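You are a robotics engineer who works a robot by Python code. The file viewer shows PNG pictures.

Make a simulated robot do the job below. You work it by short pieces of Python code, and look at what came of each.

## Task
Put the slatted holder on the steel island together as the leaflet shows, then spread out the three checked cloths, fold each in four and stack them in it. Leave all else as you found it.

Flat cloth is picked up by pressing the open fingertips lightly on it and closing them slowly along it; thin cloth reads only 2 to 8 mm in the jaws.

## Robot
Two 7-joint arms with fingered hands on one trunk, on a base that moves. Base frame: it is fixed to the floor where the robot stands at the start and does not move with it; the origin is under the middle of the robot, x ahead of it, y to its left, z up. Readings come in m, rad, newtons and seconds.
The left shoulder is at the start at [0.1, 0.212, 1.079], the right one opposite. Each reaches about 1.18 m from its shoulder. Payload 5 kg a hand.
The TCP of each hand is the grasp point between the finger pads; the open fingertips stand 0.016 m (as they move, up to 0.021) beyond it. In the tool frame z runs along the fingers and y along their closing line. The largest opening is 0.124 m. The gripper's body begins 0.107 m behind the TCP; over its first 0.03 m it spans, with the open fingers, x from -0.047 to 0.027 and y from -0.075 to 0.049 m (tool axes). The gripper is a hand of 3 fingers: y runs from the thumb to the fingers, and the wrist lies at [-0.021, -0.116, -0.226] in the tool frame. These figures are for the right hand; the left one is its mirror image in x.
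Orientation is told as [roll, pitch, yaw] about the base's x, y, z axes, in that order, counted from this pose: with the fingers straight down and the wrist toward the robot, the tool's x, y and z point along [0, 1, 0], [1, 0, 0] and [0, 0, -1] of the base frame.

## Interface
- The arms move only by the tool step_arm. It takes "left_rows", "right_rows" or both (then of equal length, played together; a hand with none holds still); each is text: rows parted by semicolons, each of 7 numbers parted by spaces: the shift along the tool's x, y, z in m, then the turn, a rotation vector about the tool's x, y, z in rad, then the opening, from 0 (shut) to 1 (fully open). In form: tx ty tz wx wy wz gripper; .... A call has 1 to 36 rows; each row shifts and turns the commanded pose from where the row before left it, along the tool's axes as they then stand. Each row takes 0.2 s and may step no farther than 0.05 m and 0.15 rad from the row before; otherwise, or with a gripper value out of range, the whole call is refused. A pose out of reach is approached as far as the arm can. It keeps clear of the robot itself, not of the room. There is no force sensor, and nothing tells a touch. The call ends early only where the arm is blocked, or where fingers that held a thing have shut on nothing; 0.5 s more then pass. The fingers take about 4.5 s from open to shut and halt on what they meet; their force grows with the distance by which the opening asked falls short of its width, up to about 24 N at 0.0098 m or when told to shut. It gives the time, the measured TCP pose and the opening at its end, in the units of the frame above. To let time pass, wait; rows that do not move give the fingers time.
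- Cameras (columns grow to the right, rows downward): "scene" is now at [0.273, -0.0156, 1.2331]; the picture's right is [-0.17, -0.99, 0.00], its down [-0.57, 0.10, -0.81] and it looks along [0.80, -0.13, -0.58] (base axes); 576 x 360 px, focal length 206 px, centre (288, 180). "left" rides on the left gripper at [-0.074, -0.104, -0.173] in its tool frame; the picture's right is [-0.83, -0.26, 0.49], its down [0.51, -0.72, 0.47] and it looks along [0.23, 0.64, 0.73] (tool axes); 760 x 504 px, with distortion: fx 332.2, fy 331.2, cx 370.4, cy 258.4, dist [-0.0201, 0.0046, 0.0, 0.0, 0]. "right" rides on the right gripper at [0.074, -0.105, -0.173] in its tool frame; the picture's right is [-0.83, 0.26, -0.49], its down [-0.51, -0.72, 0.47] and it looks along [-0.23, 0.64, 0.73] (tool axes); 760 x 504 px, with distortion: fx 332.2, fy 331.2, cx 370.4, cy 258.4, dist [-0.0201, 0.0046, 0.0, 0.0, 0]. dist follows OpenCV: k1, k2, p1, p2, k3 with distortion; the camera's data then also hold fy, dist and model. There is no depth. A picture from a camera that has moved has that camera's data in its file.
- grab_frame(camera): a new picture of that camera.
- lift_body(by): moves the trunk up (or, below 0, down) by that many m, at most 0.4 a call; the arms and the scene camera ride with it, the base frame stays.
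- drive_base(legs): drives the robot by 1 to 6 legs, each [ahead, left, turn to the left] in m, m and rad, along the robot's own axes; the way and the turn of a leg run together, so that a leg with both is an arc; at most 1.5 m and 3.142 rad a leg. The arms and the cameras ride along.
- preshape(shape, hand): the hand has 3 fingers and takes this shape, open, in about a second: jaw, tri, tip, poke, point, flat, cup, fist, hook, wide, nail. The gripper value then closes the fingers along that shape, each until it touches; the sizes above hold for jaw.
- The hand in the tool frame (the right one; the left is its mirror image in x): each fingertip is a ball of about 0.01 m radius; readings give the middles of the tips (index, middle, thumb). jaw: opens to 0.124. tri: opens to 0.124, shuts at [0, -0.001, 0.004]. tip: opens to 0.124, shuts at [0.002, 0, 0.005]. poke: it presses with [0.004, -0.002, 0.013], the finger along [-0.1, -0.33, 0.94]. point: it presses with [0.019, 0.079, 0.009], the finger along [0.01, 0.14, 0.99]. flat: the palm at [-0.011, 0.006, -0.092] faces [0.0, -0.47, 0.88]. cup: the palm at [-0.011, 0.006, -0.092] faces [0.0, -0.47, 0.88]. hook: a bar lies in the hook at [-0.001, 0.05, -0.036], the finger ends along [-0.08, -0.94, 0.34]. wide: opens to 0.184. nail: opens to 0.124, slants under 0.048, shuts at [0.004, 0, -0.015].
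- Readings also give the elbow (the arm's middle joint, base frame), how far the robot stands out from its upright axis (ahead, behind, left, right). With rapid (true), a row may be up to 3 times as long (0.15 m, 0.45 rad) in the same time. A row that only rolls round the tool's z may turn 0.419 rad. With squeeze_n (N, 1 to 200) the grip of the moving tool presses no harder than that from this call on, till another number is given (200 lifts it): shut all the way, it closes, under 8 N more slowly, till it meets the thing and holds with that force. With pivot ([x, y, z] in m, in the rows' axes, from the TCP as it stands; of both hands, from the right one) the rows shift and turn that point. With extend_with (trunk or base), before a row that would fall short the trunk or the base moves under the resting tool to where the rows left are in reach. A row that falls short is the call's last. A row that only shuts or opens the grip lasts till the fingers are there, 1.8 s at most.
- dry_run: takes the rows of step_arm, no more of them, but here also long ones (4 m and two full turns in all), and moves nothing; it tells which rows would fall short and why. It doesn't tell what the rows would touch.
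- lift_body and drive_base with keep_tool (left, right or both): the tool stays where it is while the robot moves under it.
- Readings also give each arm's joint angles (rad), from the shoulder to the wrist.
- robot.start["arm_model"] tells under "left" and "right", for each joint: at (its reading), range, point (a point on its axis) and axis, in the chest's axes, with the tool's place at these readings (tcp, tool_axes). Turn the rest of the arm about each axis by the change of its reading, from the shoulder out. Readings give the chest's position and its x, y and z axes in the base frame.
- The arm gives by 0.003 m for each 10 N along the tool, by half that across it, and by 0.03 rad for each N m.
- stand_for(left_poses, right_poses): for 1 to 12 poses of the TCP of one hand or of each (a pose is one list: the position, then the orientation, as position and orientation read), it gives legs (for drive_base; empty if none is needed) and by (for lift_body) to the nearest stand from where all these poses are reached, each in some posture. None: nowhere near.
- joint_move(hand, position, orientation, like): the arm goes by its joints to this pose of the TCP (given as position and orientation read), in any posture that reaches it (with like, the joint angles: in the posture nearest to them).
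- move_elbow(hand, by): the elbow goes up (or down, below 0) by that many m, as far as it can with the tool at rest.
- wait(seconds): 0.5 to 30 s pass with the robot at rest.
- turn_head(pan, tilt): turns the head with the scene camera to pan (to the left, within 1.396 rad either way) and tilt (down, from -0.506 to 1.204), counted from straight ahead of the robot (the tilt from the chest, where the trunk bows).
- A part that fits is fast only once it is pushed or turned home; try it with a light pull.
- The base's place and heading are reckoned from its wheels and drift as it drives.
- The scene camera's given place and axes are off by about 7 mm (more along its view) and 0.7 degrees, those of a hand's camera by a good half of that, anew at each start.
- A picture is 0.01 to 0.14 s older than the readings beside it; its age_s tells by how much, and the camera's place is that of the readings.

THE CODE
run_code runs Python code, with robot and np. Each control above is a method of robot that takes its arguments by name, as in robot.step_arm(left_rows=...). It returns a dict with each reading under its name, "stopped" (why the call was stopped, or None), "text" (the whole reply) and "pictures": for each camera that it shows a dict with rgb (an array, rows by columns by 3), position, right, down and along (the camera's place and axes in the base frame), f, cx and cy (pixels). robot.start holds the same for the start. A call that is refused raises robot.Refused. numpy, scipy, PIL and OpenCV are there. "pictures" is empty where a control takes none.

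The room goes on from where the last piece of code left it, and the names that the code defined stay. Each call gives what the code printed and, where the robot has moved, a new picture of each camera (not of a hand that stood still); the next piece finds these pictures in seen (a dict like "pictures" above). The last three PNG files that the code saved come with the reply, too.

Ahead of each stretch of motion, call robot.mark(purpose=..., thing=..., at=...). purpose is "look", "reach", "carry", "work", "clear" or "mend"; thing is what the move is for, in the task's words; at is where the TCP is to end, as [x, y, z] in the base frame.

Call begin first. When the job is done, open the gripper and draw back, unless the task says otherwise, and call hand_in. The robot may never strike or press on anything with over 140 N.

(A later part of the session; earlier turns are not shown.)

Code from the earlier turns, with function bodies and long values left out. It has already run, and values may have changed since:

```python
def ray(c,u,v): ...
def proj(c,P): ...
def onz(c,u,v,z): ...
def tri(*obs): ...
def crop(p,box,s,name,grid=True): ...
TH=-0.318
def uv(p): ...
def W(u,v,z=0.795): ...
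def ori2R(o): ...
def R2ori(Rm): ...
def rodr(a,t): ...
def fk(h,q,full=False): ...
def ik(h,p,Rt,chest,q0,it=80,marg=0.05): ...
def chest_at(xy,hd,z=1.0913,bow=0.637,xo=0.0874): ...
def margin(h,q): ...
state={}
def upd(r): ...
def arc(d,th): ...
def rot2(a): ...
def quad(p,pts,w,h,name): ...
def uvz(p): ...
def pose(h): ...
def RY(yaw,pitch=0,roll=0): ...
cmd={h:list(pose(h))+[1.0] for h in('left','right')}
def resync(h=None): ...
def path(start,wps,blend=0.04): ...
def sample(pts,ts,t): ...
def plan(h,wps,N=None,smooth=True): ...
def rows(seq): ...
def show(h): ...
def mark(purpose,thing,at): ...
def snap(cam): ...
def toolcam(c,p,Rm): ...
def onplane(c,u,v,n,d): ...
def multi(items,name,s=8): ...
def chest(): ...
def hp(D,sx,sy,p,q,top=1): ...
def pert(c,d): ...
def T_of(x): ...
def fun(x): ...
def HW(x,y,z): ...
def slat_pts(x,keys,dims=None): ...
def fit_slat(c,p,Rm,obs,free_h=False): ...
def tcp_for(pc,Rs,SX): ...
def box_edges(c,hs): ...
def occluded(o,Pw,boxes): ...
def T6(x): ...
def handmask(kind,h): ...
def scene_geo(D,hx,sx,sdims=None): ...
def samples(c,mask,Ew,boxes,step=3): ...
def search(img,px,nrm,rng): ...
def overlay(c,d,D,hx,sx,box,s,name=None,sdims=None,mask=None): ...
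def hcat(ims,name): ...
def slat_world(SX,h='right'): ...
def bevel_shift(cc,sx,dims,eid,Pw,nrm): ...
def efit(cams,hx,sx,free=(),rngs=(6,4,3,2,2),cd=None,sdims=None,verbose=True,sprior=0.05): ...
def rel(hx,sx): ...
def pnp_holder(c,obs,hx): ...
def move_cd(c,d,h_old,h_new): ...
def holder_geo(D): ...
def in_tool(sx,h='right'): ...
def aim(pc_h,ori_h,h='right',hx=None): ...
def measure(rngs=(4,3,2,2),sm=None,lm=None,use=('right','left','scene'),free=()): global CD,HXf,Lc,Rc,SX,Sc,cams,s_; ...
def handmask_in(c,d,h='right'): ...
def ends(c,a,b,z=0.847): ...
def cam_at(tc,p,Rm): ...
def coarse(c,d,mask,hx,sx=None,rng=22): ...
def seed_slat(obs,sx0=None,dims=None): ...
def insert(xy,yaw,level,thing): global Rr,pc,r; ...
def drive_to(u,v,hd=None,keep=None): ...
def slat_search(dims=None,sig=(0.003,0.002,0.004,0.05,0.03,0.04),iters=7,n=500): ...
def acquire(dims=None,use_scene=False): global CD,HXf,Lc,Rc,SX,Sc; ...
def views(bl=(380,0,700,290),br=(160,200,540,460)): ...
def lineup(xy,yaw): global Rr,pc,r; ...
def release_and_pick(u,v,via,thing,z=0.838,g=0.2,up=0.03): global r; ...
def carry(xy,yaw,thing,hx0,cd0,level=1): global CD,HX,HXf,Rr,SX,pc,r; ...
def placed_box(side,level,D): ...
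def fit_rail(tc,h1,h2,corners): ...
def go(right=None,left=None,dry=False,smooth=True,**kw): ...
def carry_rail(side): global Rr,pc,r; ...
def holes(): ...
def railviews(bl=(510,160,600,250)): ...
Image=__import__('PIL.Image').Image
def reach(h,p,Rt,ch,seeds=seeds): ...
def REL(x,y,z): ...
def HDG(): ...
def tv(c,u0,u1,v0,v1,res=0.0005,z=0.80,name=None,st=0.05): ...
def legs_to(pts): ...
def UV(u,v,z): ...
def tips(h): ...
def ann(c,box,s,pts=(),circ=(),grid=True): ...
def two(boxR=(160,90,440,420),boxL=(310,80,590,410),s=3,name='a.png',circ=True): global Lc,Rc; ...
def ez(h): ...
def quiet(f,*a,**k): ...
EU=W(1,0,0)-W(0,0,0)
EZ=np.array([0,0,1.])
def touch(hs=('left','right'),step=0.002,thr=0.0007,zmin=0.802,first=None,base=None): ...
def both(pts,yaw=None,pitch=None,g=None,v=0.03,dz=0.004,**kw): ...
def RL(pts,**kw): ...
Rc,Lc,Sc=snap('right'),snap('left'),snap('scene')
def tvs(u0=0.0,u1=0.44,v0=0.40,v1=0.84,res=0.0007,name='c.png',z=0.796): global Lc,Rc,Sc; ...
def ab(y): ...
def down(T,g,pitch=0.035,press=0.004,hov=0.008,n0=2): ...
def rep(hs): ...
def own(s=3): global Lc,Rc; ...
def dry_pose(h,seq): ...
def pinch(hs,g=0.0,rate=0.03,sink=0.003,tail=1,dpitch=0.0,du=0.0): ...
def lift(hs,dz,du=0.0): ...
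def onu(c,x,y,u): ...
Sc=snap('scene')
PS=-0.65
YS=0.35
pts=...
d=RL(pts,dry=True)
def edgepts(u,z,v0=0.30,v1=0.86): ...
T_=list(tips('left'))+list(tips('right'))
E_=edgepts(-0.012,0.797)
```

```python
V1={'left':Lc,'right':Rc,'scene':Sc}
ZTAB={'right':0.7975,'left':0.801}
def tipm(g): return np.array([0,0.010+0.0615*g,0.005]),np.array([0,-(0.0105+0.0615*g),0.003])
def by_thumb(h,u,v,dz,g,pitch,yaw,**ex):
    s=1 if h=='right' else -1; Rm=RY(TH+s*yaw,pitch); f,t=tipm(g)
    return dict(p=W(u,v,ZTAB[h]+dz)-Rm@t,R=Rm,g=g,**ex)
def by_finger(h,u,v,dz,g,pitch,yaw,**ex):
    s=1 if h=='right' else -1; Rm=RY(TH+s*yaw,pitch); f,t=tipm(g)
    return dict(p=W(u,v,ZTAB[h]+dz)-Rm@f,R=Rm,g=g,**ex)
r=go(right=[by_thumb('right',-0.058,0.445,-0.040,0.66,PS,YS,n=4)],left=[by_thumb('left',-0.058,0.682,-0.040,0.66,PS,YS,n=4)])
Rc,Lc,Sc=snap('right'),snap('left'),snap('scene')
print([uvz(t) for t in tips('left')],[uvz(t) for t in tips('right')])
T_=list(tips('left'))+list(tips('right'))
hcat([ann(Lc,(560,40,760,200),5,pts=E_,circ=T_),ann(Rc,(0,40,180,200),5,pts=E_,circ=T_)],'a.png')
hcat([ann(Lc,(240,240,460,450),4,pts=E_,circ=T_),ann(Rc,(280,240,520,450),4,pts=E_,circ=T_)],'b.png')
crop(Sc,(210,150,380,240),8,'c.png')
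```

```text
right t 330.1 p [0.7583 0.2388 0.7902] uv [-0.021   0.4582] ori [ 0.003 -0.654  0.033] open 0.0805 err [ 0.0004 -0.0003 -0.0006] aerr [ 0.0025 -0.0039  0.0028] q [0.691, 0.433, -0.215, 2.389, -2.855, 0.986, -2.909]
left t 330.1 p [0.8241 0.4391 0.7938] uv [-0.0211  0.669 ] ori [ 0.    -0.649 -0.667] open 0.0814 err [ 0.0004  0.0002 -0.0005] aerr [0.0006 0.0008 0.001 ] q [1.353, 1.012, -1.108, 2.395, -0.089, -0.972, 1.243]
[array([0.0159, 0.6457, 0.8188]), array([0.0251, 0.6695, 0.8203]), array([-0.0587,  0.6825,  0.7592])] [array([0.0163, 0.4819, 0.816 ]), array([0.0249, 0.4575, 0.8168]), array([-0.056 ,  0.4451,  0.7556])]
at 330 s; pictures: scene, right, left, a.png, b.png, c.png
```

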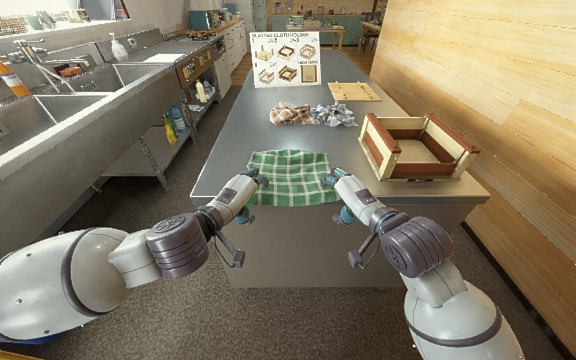

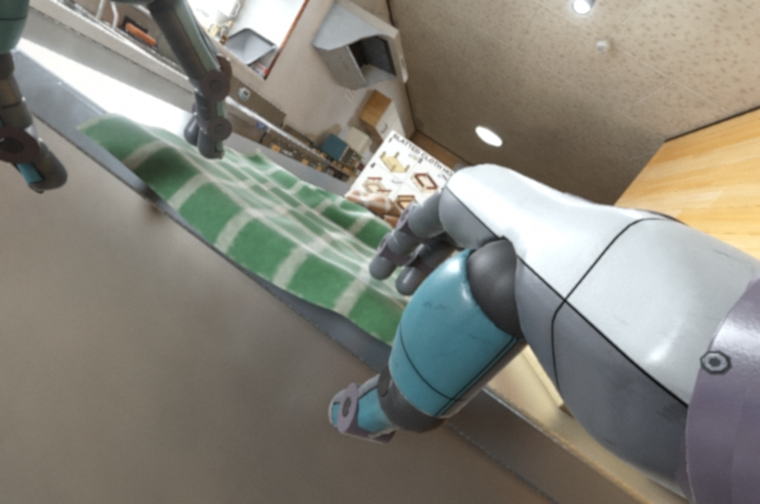

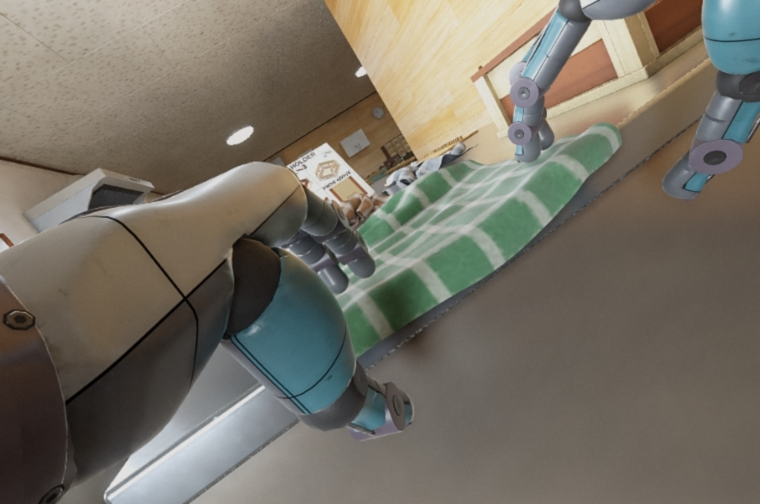

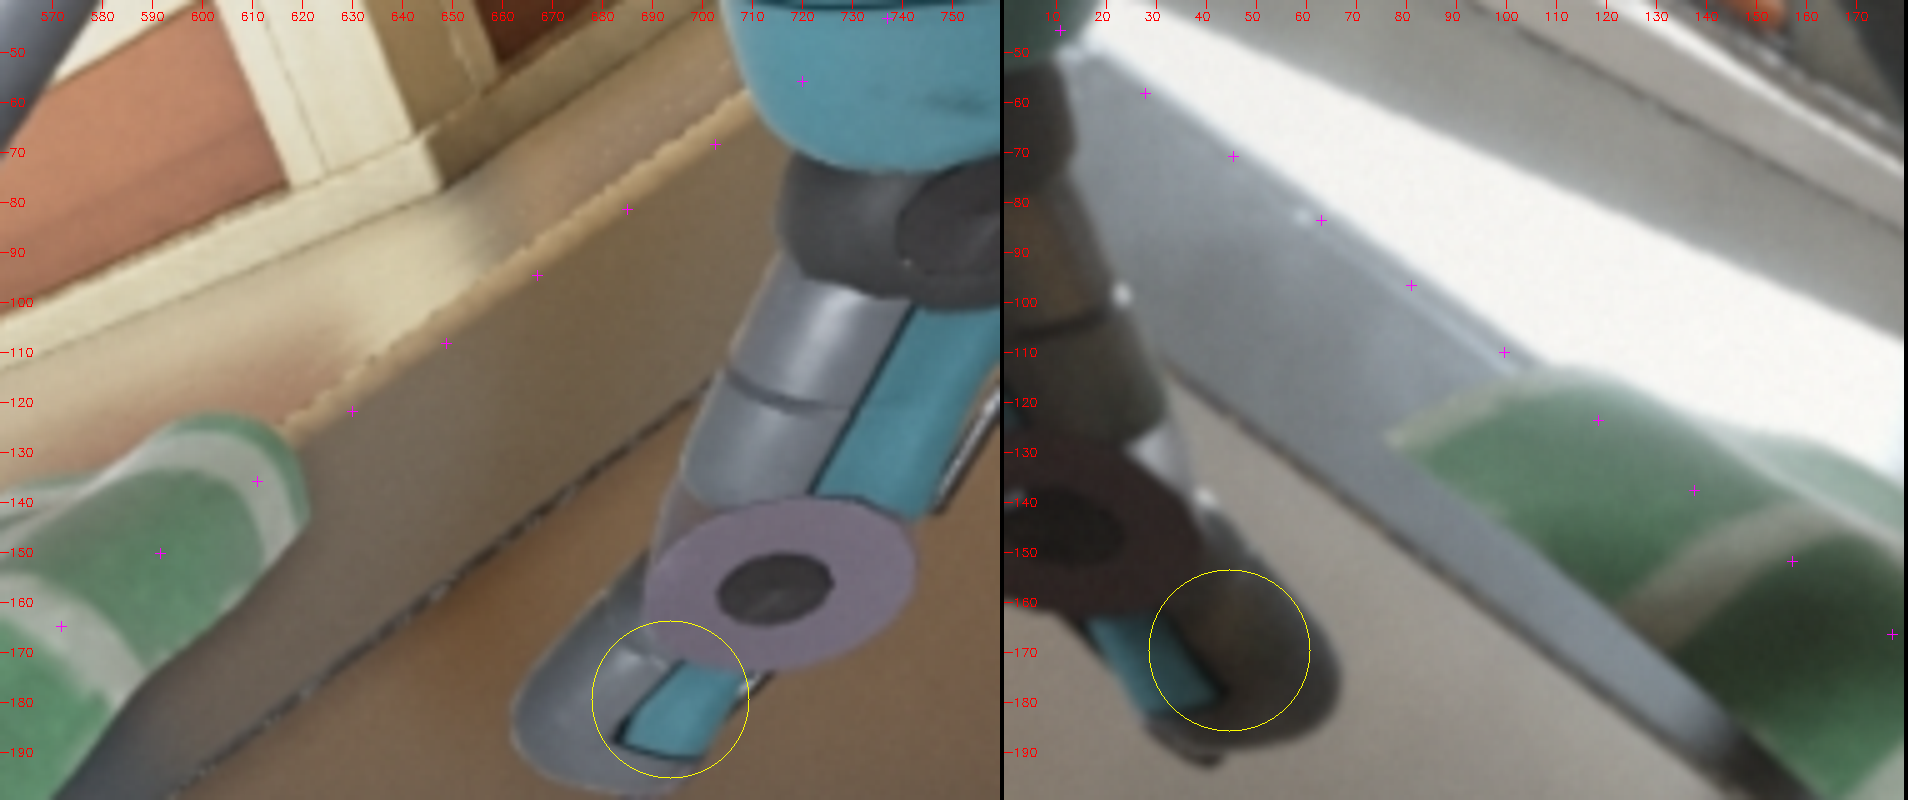

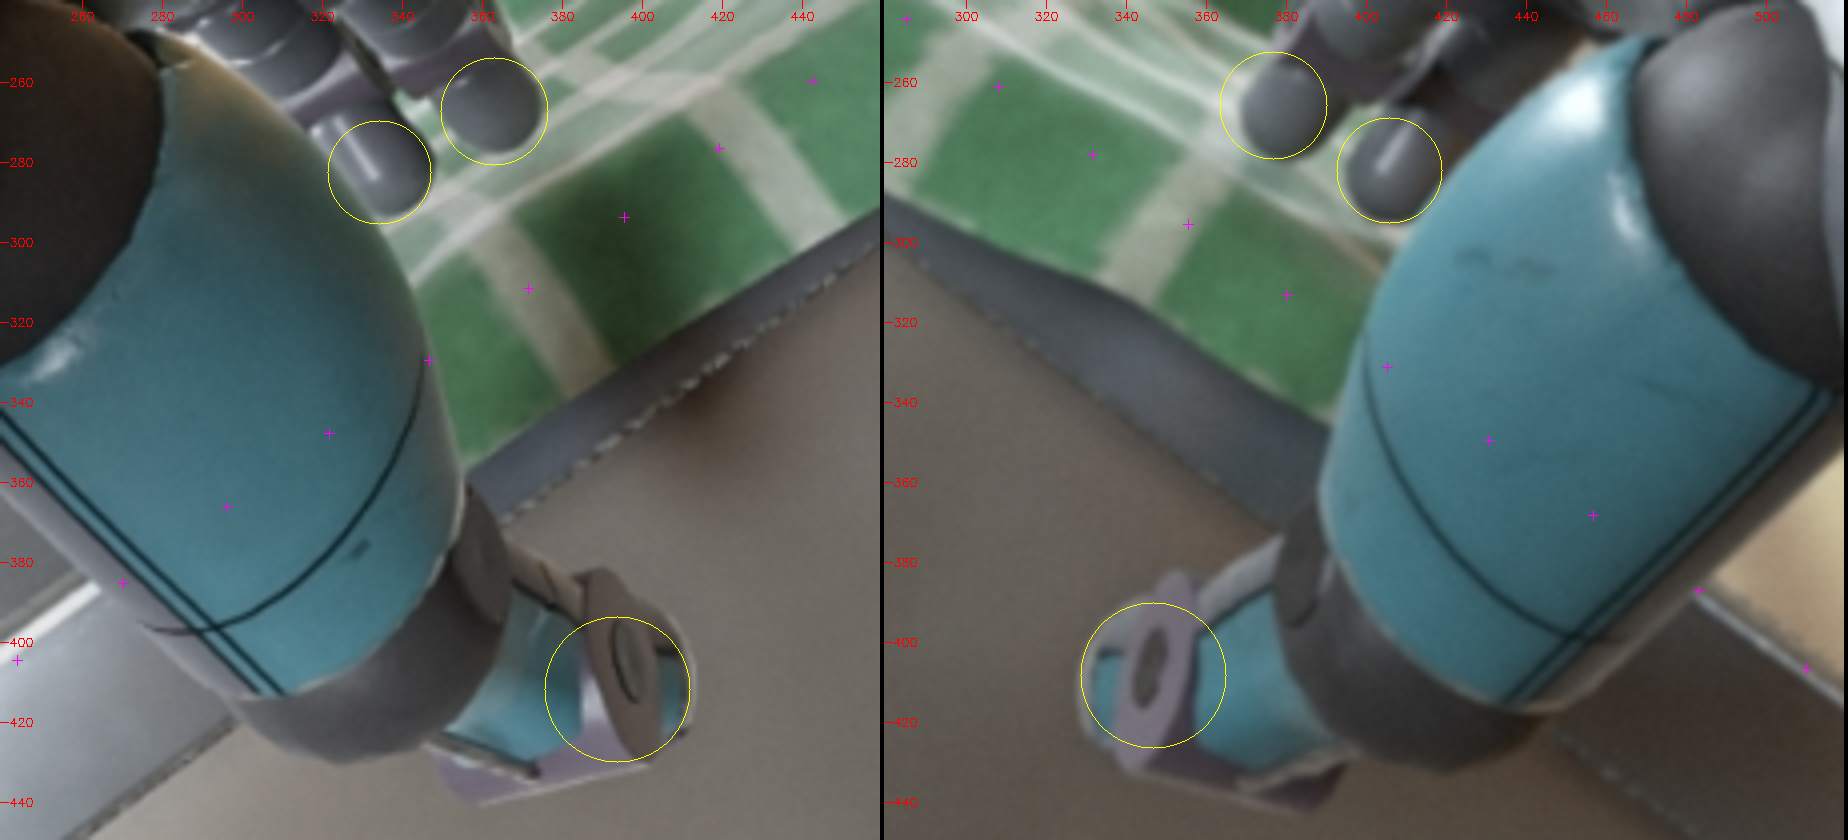

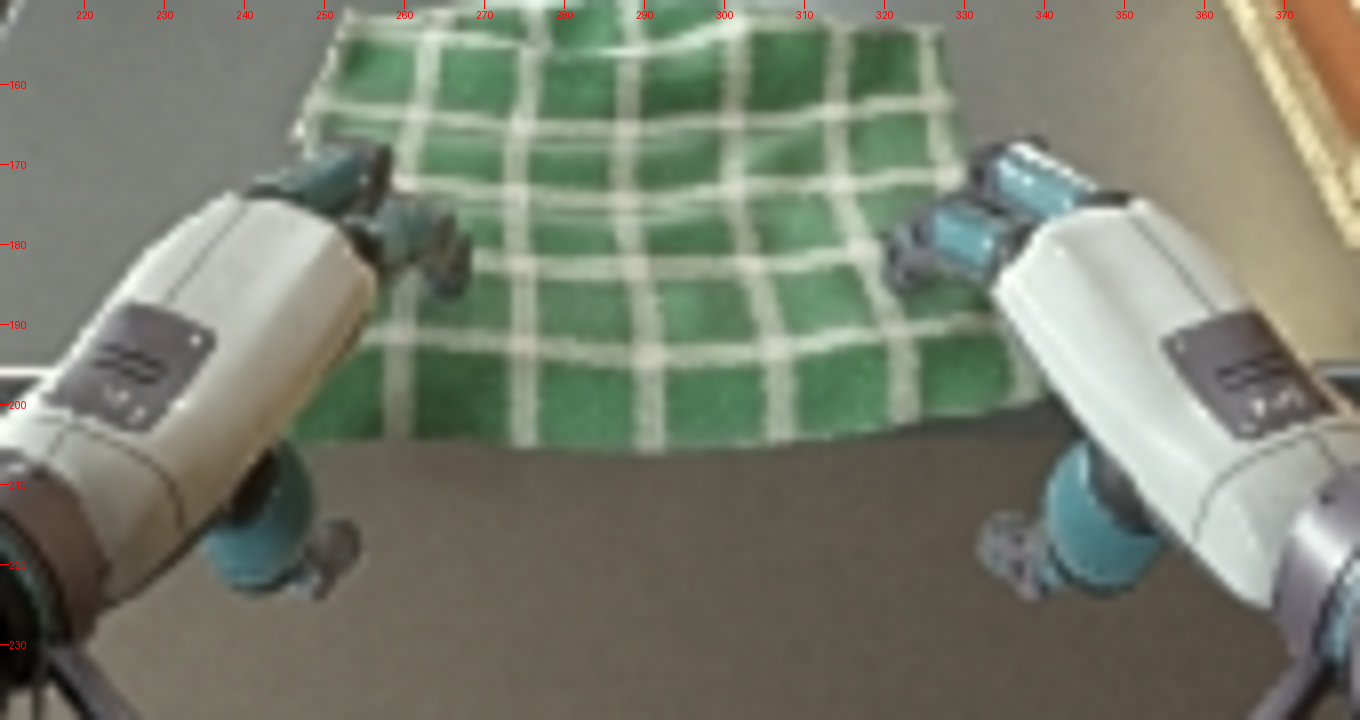

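```python
def uzline(obs):
    A=[];B=[]
    for c,x,y in obs:
        o,d=ray(c,x,y); o2=np.array([uv(o)[0],o[2]]); d2=np.array([d@EU,d[2]]); n=np.array([-d2[1],d2[0]]); n/=np.linalg.norm(n); A.append(n);B.append(n@o2)
    s=np.linalg.lstsq(np.array(A),np.array(B),rcond=None)[0]; return s,np.array(A)@s-np.array(B)
L1,R1=V1['left'],V1['right']
print('L bottom',uzline([(L1,323,458.5),(L1,431,374),(Lc,400,338),(Lc,270,444),(Lc,440,311)]))
print('R bottom',uzline([(R1,420,459.5),(R1,284,366),(Rc,300,314),(Rc,470,436)]))
print('L top',uzline([(L1,290,427.5),(L1,270,443),(Lc,250,395)]))
print('R top',uzline([(R1,470,444),(Rc,495,396.5)]))
for nm,o in [('L stripe',[(L1,429.5,363.5),(Lc,387,335.5)]),('R stripe',[(R1,299,345),(Rc,339,312.5)]),('NL',[(R1,57.5,171),(Rc,76,127)]),('NR',[(L1,641.5,178),(Lc,621.5,142)])]:
    P,e=tri(*o); print(nm,uvz(P),e)
```

```text
L bottom (array([-0.0173,  0.7701]), array([ 0.0001, -0.0004, -0.0019,  0.0026, -0.0003]))
R bottom (array([-0.0375,  0.7762]), array([-0.0028,  0.0024,  0.0012, -0.0007]))
L top (array([-0.008 ,  0.7985]), array([-0.0001,  0.0001,  0.    ]))
R top (array([-0.0187,  0.7988]), array([-0., -0.]))
L stripe [-0.023   0.6613  0.7815] [0.0003, 0.0003]
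R stripe [-0.0285  0.4811  0.7869] [0.0002, 0.0002]
NL [-0.0423  0.6948  0.7876] [0.0002, 0.0002]
NR [-0.0112  0.4337  0.788 ] [0.0004, 0.0004]
at 330 s; pictures: none, as the robot has not moved
```

```python
p0=cmd['right'][0].copy()
mark("work","green checked cloth",p0-0.016*EU)
quiet(go,right=[dict(p=p0-0.0095*EZ,n=2)],smooth=False); rep(['right'])
quiet(go,right=[dict(p=p0-0.0095*EZ-0.016*EU,n=3)],smooth=False); rep(['right'])
Rc,Lc,Sc=snap('right'),snap('left'),snap('scene')
hcat([ann(Lc,(480,80,720,240),4),ann(Rc,(280,220,520,420),4)],'a.png')
crop(Sc,(210,150,380,240),8,'c.png')
```

```text
right uvz [-0.0213  0.4579  0.7833] ez 0.0020 open 0.0811 [[0.0087, 0.0518, 0.0056], [-0.0164, 0.0502, 0.0049], [-0.0003, -0.0507, 0.0047]] [-0.008   0.0026 -0.0008]
right uvz [-0.0365  0.4579  0.7833] ez 0.0020 open 0.0833 [[0.0075, 0.0518, 0.0051], [-0.0153, 0.0502, 0.0056], [0.0003, -0.0523, 0.0038]] [-0.008  -0.002  -0.0039]
at 332 s; pictures: scene, right, a.png, c.png
```

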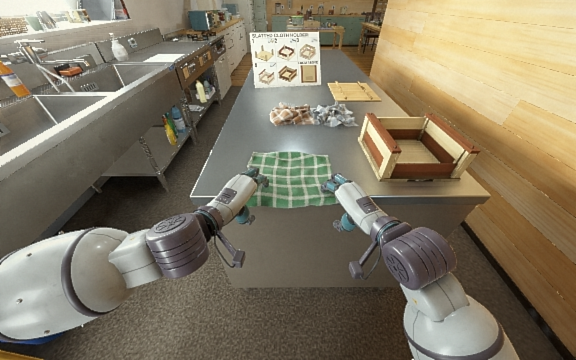

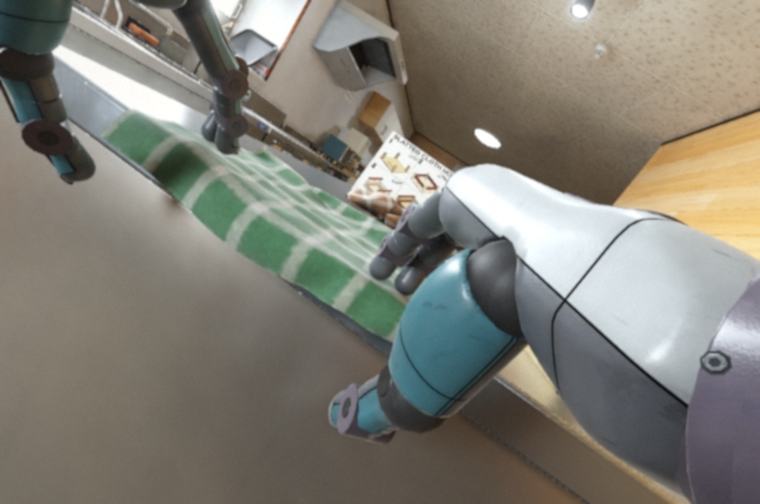

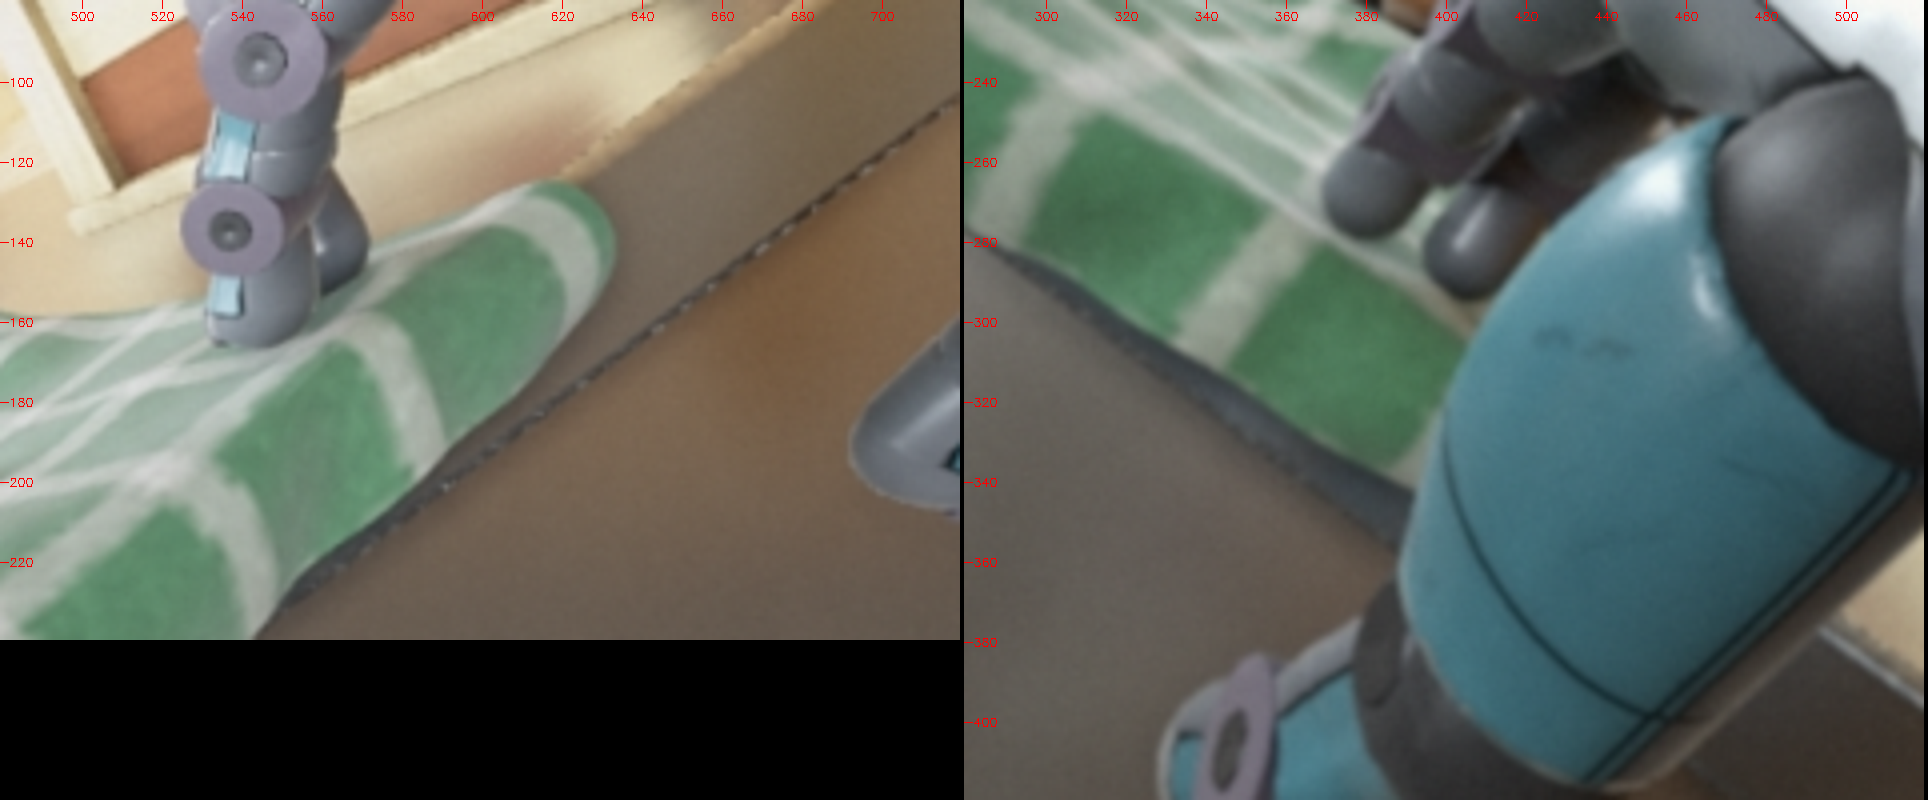

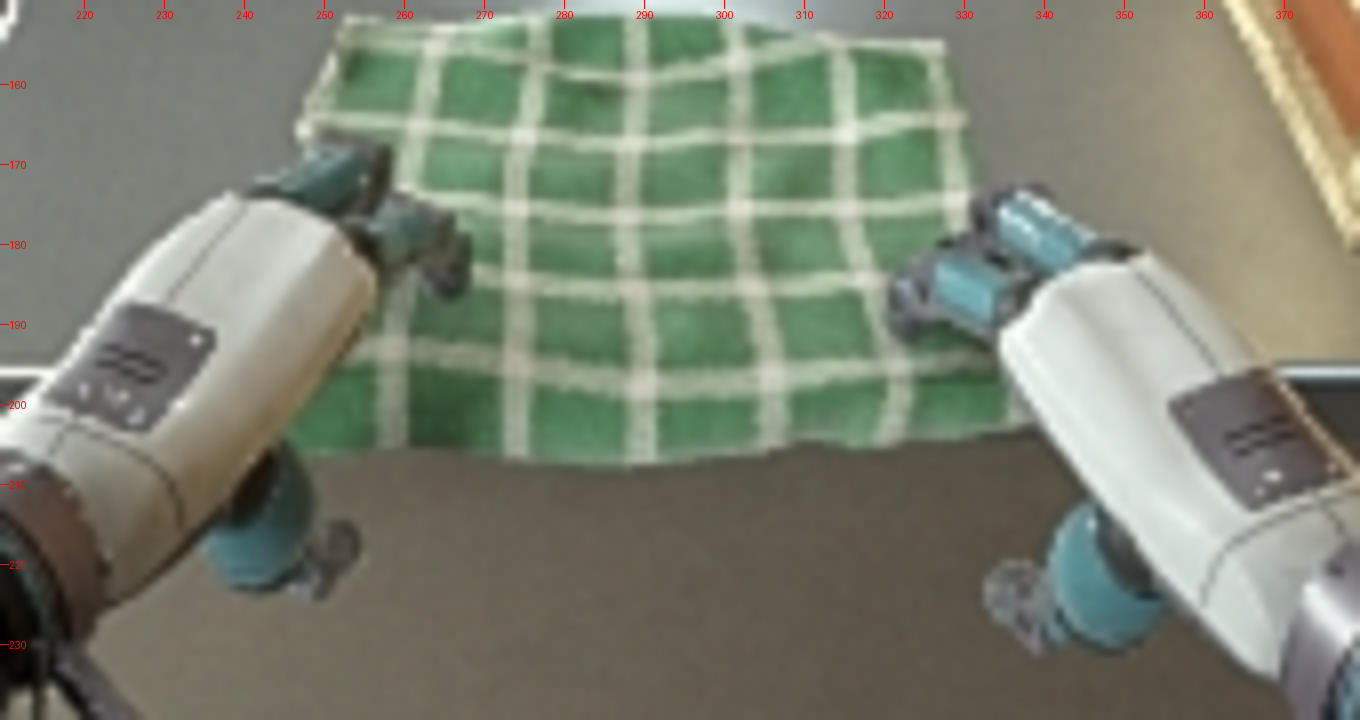

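```python
UE={'right':-0.019,'left':-0.013}; VT={'right':0.446,'left':0.684}
def gfor(dzt,hf=0.019,pitch=PS): return ((hf-dzt+0.0016)/np.sin(-pitch)-0.0205)/0.123
mark("reach","green checked cloth",W(-0.016,0.565,0.808))
w={h:[by_thumb(h,-0.060,VT[h],-0.042,0.67,PS,YS,n=2),by_thumb(h,UE[h]-0.0145,VT[h],-0.042,0.67,PS,YS,n=3),by_thumb(h,UE[h]-0.0145,VT[h],-0.025,gfor(-0.025),PS,YS,n=6)] for h in('right','left')}
quiet(go,smooth=False,**w); rep(('right','left'))
def side(name='a.png',s=4):
    global Rc,Lc
    Rc,Lc=snap('right'),snap('left'); out=[]
    for c,o in((Lc,'right'),(Rc,'left')):
        q=proj(c,pose(o)[0])[0]; x0=int(np.clip(q[0]-100,0,560)); y0=int(np.clip(q[1]-80,0,344)); out.append(ann(c,(x0,y0,x0+200,y0+160),s))
    if name: hcat(out,name)
    return out
side(); Image.fromarray(own(4)).save('b.png')
```

```text
right uvz [-0.0064  0.4556  0.7977] ez -0.0001 open 0.0534 [[0.0079, 0.0371, 0.0046], [-0.0145, 0.0377, 0.0045], [0.0003, -0.0353, 0.004]] [ 0.001 -0.001 -0.004]
left uvz [-0.0005  0.6748  0.8005] ez -0.0008 open 0.0524 [[-0.0086, 0.033, 0.0042], [0.0162, 0.0391, 0.0033], [-0.0005, -0.0317, 0.0035]] [ 0.001   0.0006 -0.0008]
at 335 s; pictures: scene, right, left, a.png, b.png
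```

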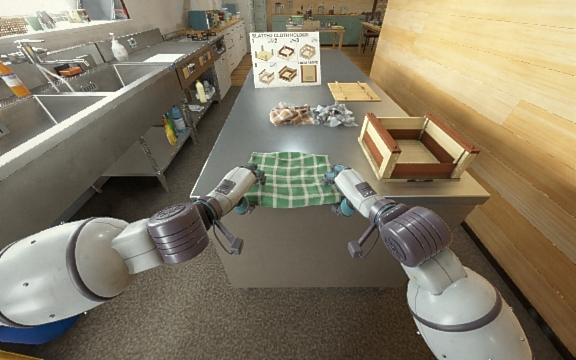

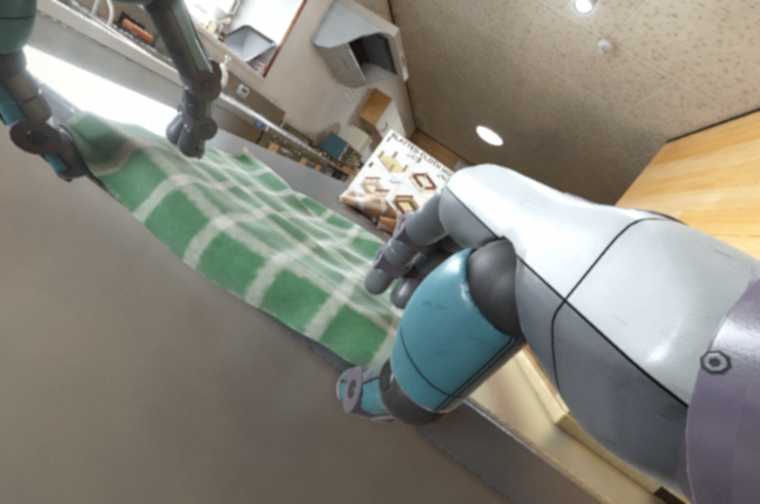

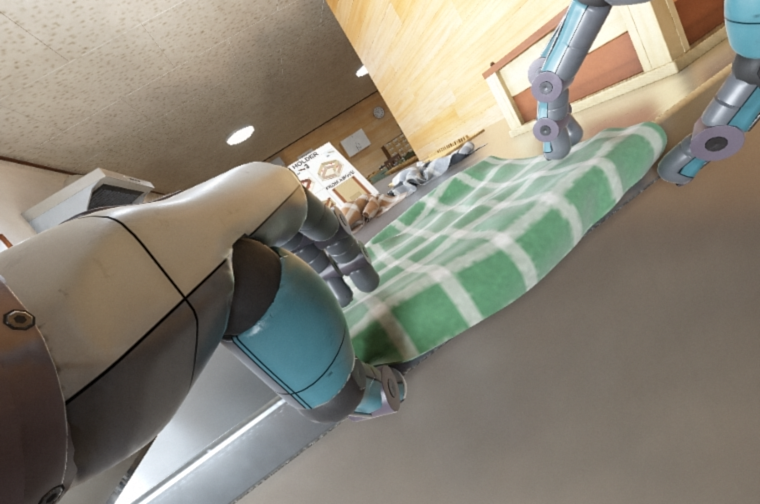

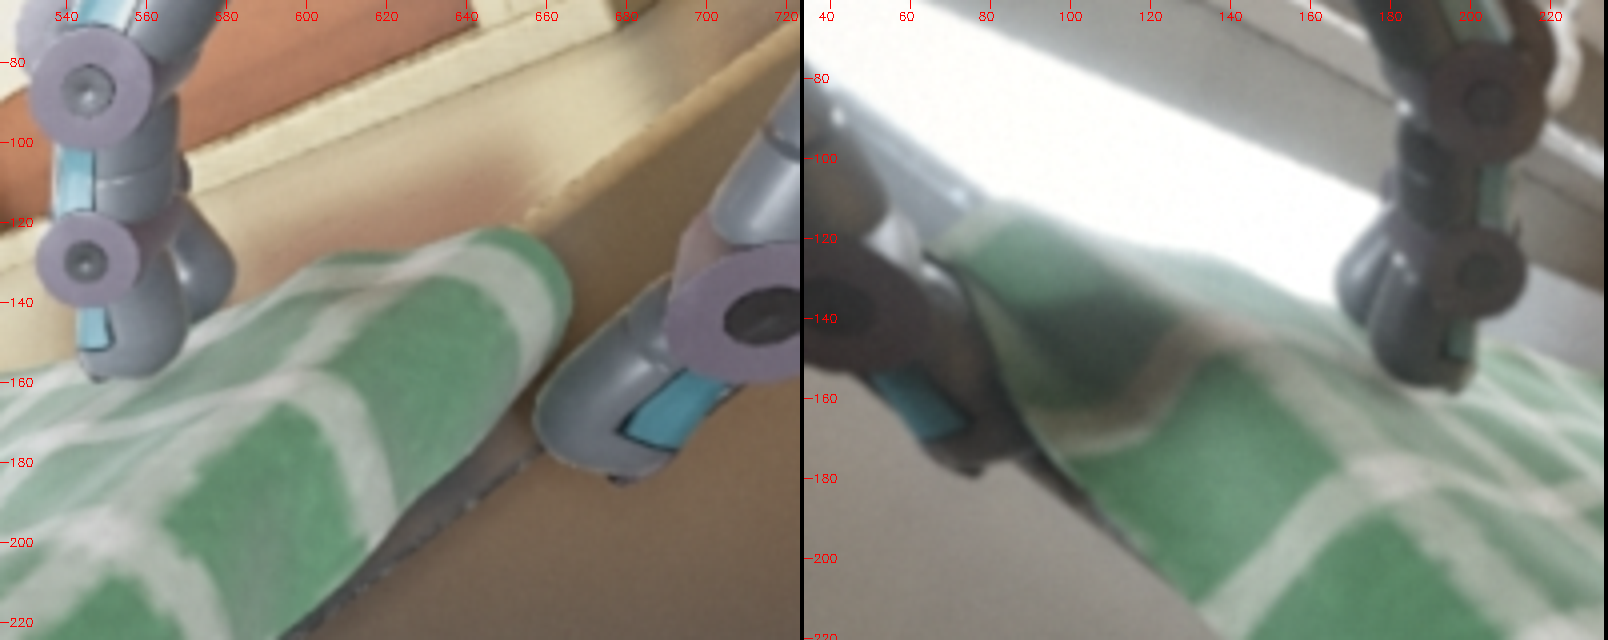

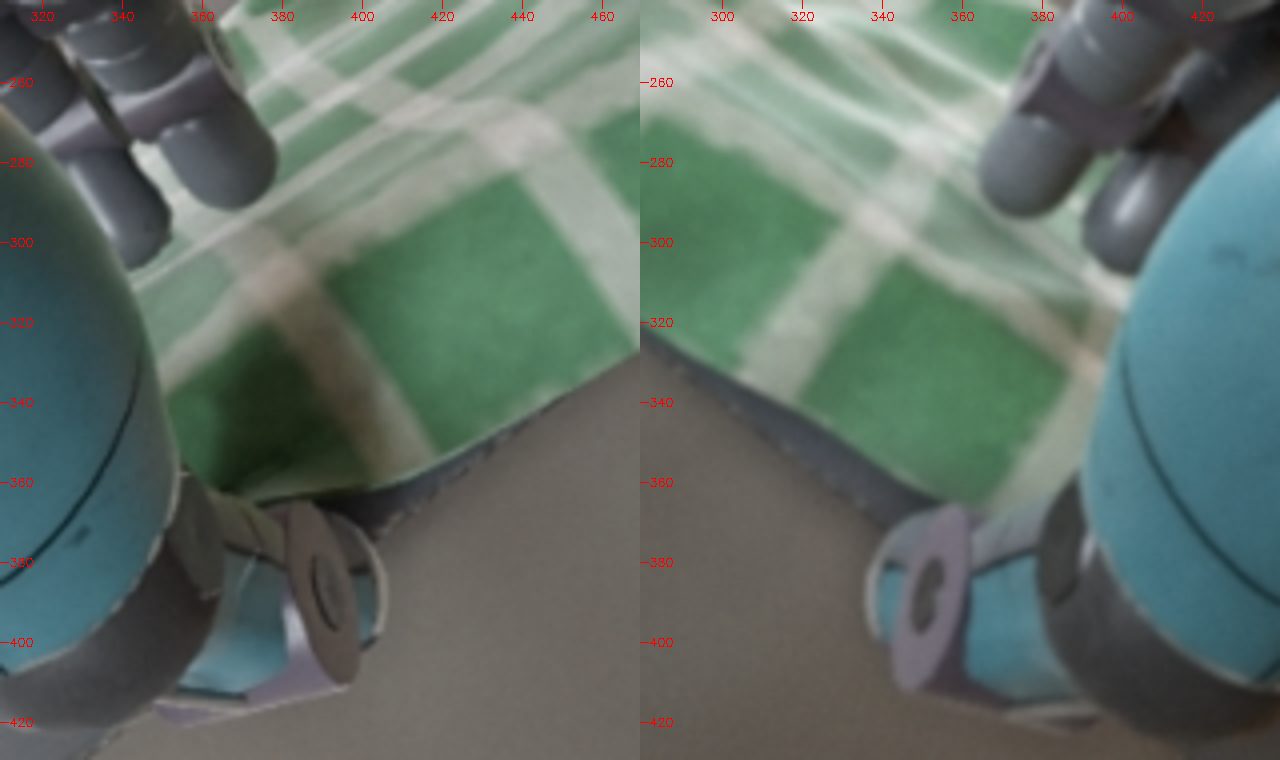

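```python
UE['right']=-0.0115
w={'right':[by_thumb('right',-0.0335,VT['right'],-0.034,gfor(-0.034,0.016),PS,YS,n=2),by_thumb('right',UE['right']-0.0145,VT['right'],-0.034,gfor(-0.034,0.016),PS,YS,n=1),by_thumb('right',UE['right']-0.0145,VT['right'],-0.016,gfor(-0.016),PS,YS,n=6)],
   'left':[dict(n=5),by_thumb('left',UE['left']-0.0145,VT['left'],-0.016,gfor(-0.016),PS,YS,n=4)]}
quiet(go,smooth=False,**w); rep(('right','left'))
side(); Image.fromarray(own(4)).save('b.png')
```

```text
right uvz [-0.0045  0.4535  0.802 ] ez -0.0003 open 0.0427 [[0.0073, 0.0279, 0.005], [-0.0155, 0.0315, 0.0038], [0.0011, -0.0304, 0.0026]] [ 0.002  -0.0022 -0.0024]
left uvz [-0.0058  0.6761  0.8052] ez -0.0006 open 0.0411 [[-0.0085, 0.0291, 0.0055], [0.016, 0.0297, 0.0041], [-0.0002, -0.0282, 0.0027]] [ 0.001   0.0006 -0.0008]
at 338 s; pictures: scene, right, left, a.png, b.png
```

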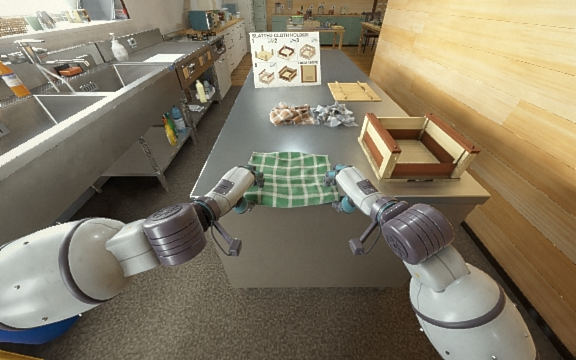

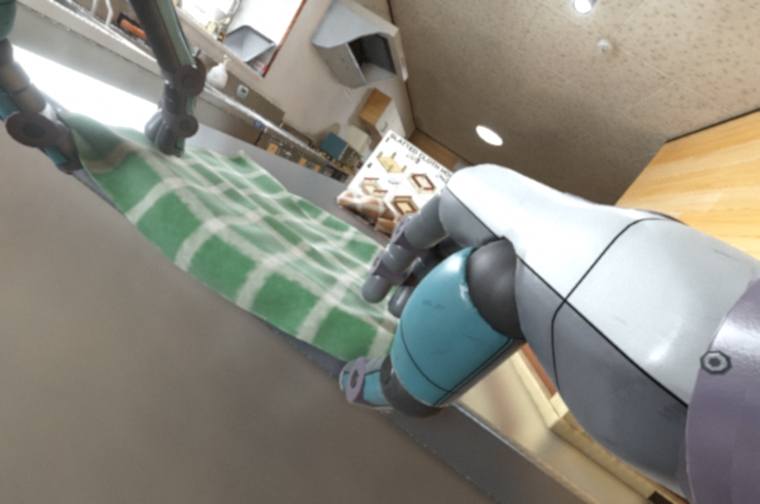

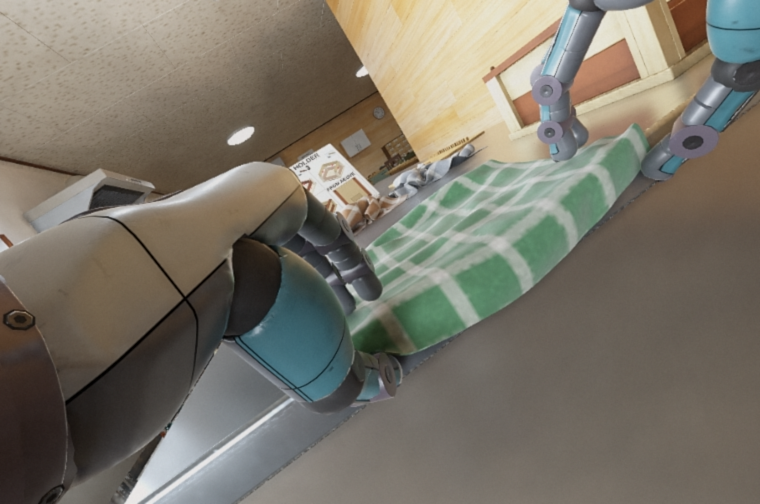

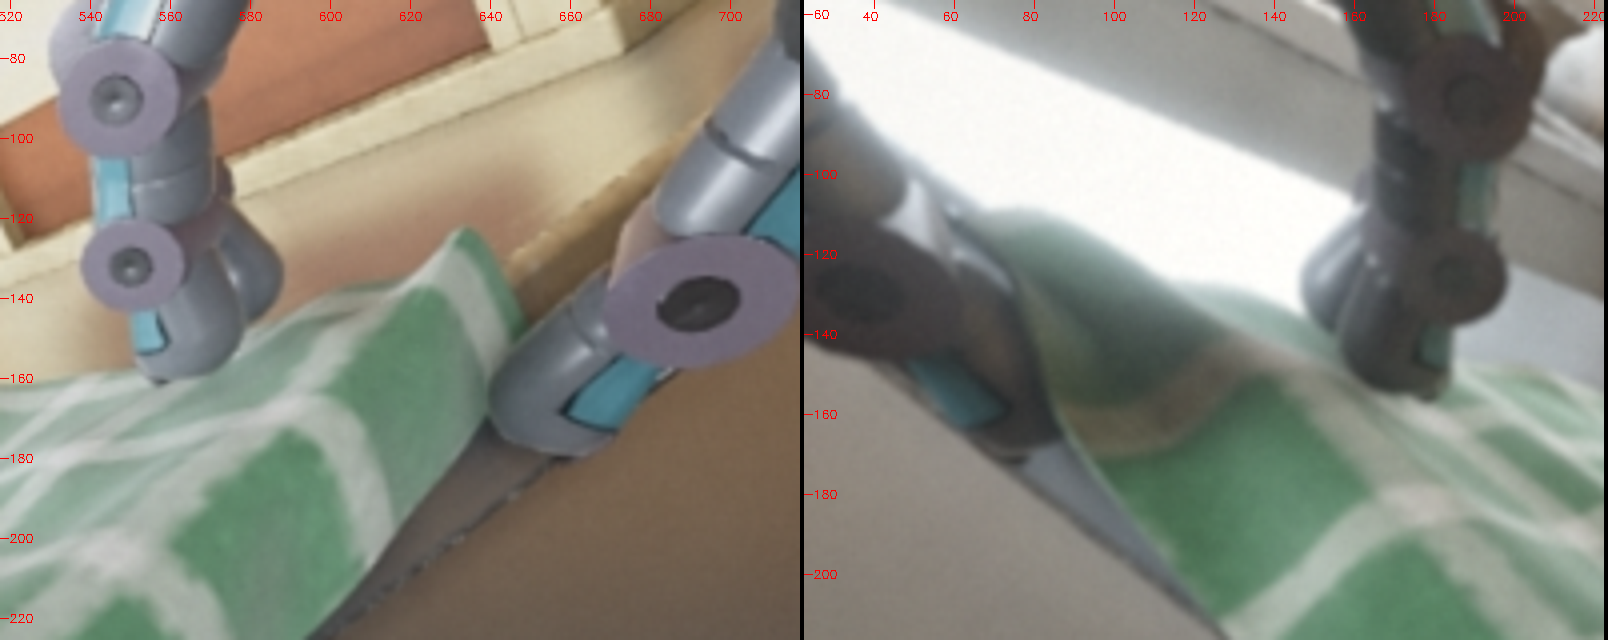

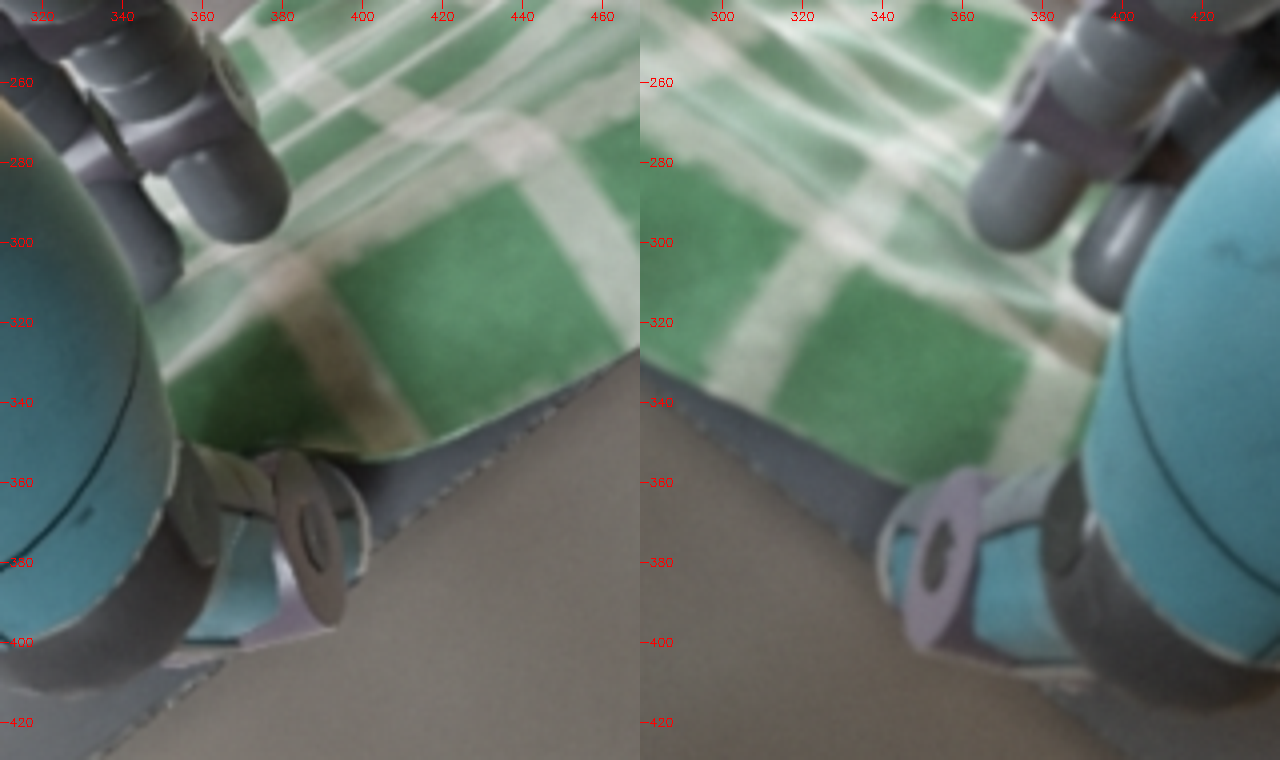

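```python
w={h:[by_thumb(h,UE[h]-0.0145,VT[h],-0.002,gfor(-0.002,0.020),PS,YS,n=5)] for h in('right','left')}
quiet(go,smooth=False,**w); rep(('right','left'))
side(); Image.fromarray(own(4)).save('b.png')
```

```text
right uvz [-0.0143  0.4502  0.8093] ez -0.0005 open 0.0226 [[0.0081, 0.0092, 0.0014], [-0.0156, 0.0141, 0.0017], [0.0019, -0.0133, 0.0]] [ 0.004  0.    -0.004]
left uvz [-0.016   0.6786  0.8131] ez -0.0002 open 0.018 [[-0.008, 0.0108, 0.002], [0.0145, 0.0136, 0.0029], [-0.0018, -0.0093, -0.0002]] [ 0.002  -0.0014 -0.0008]
at 341 s; pictures: scene, right, left, a.png, b.png
```

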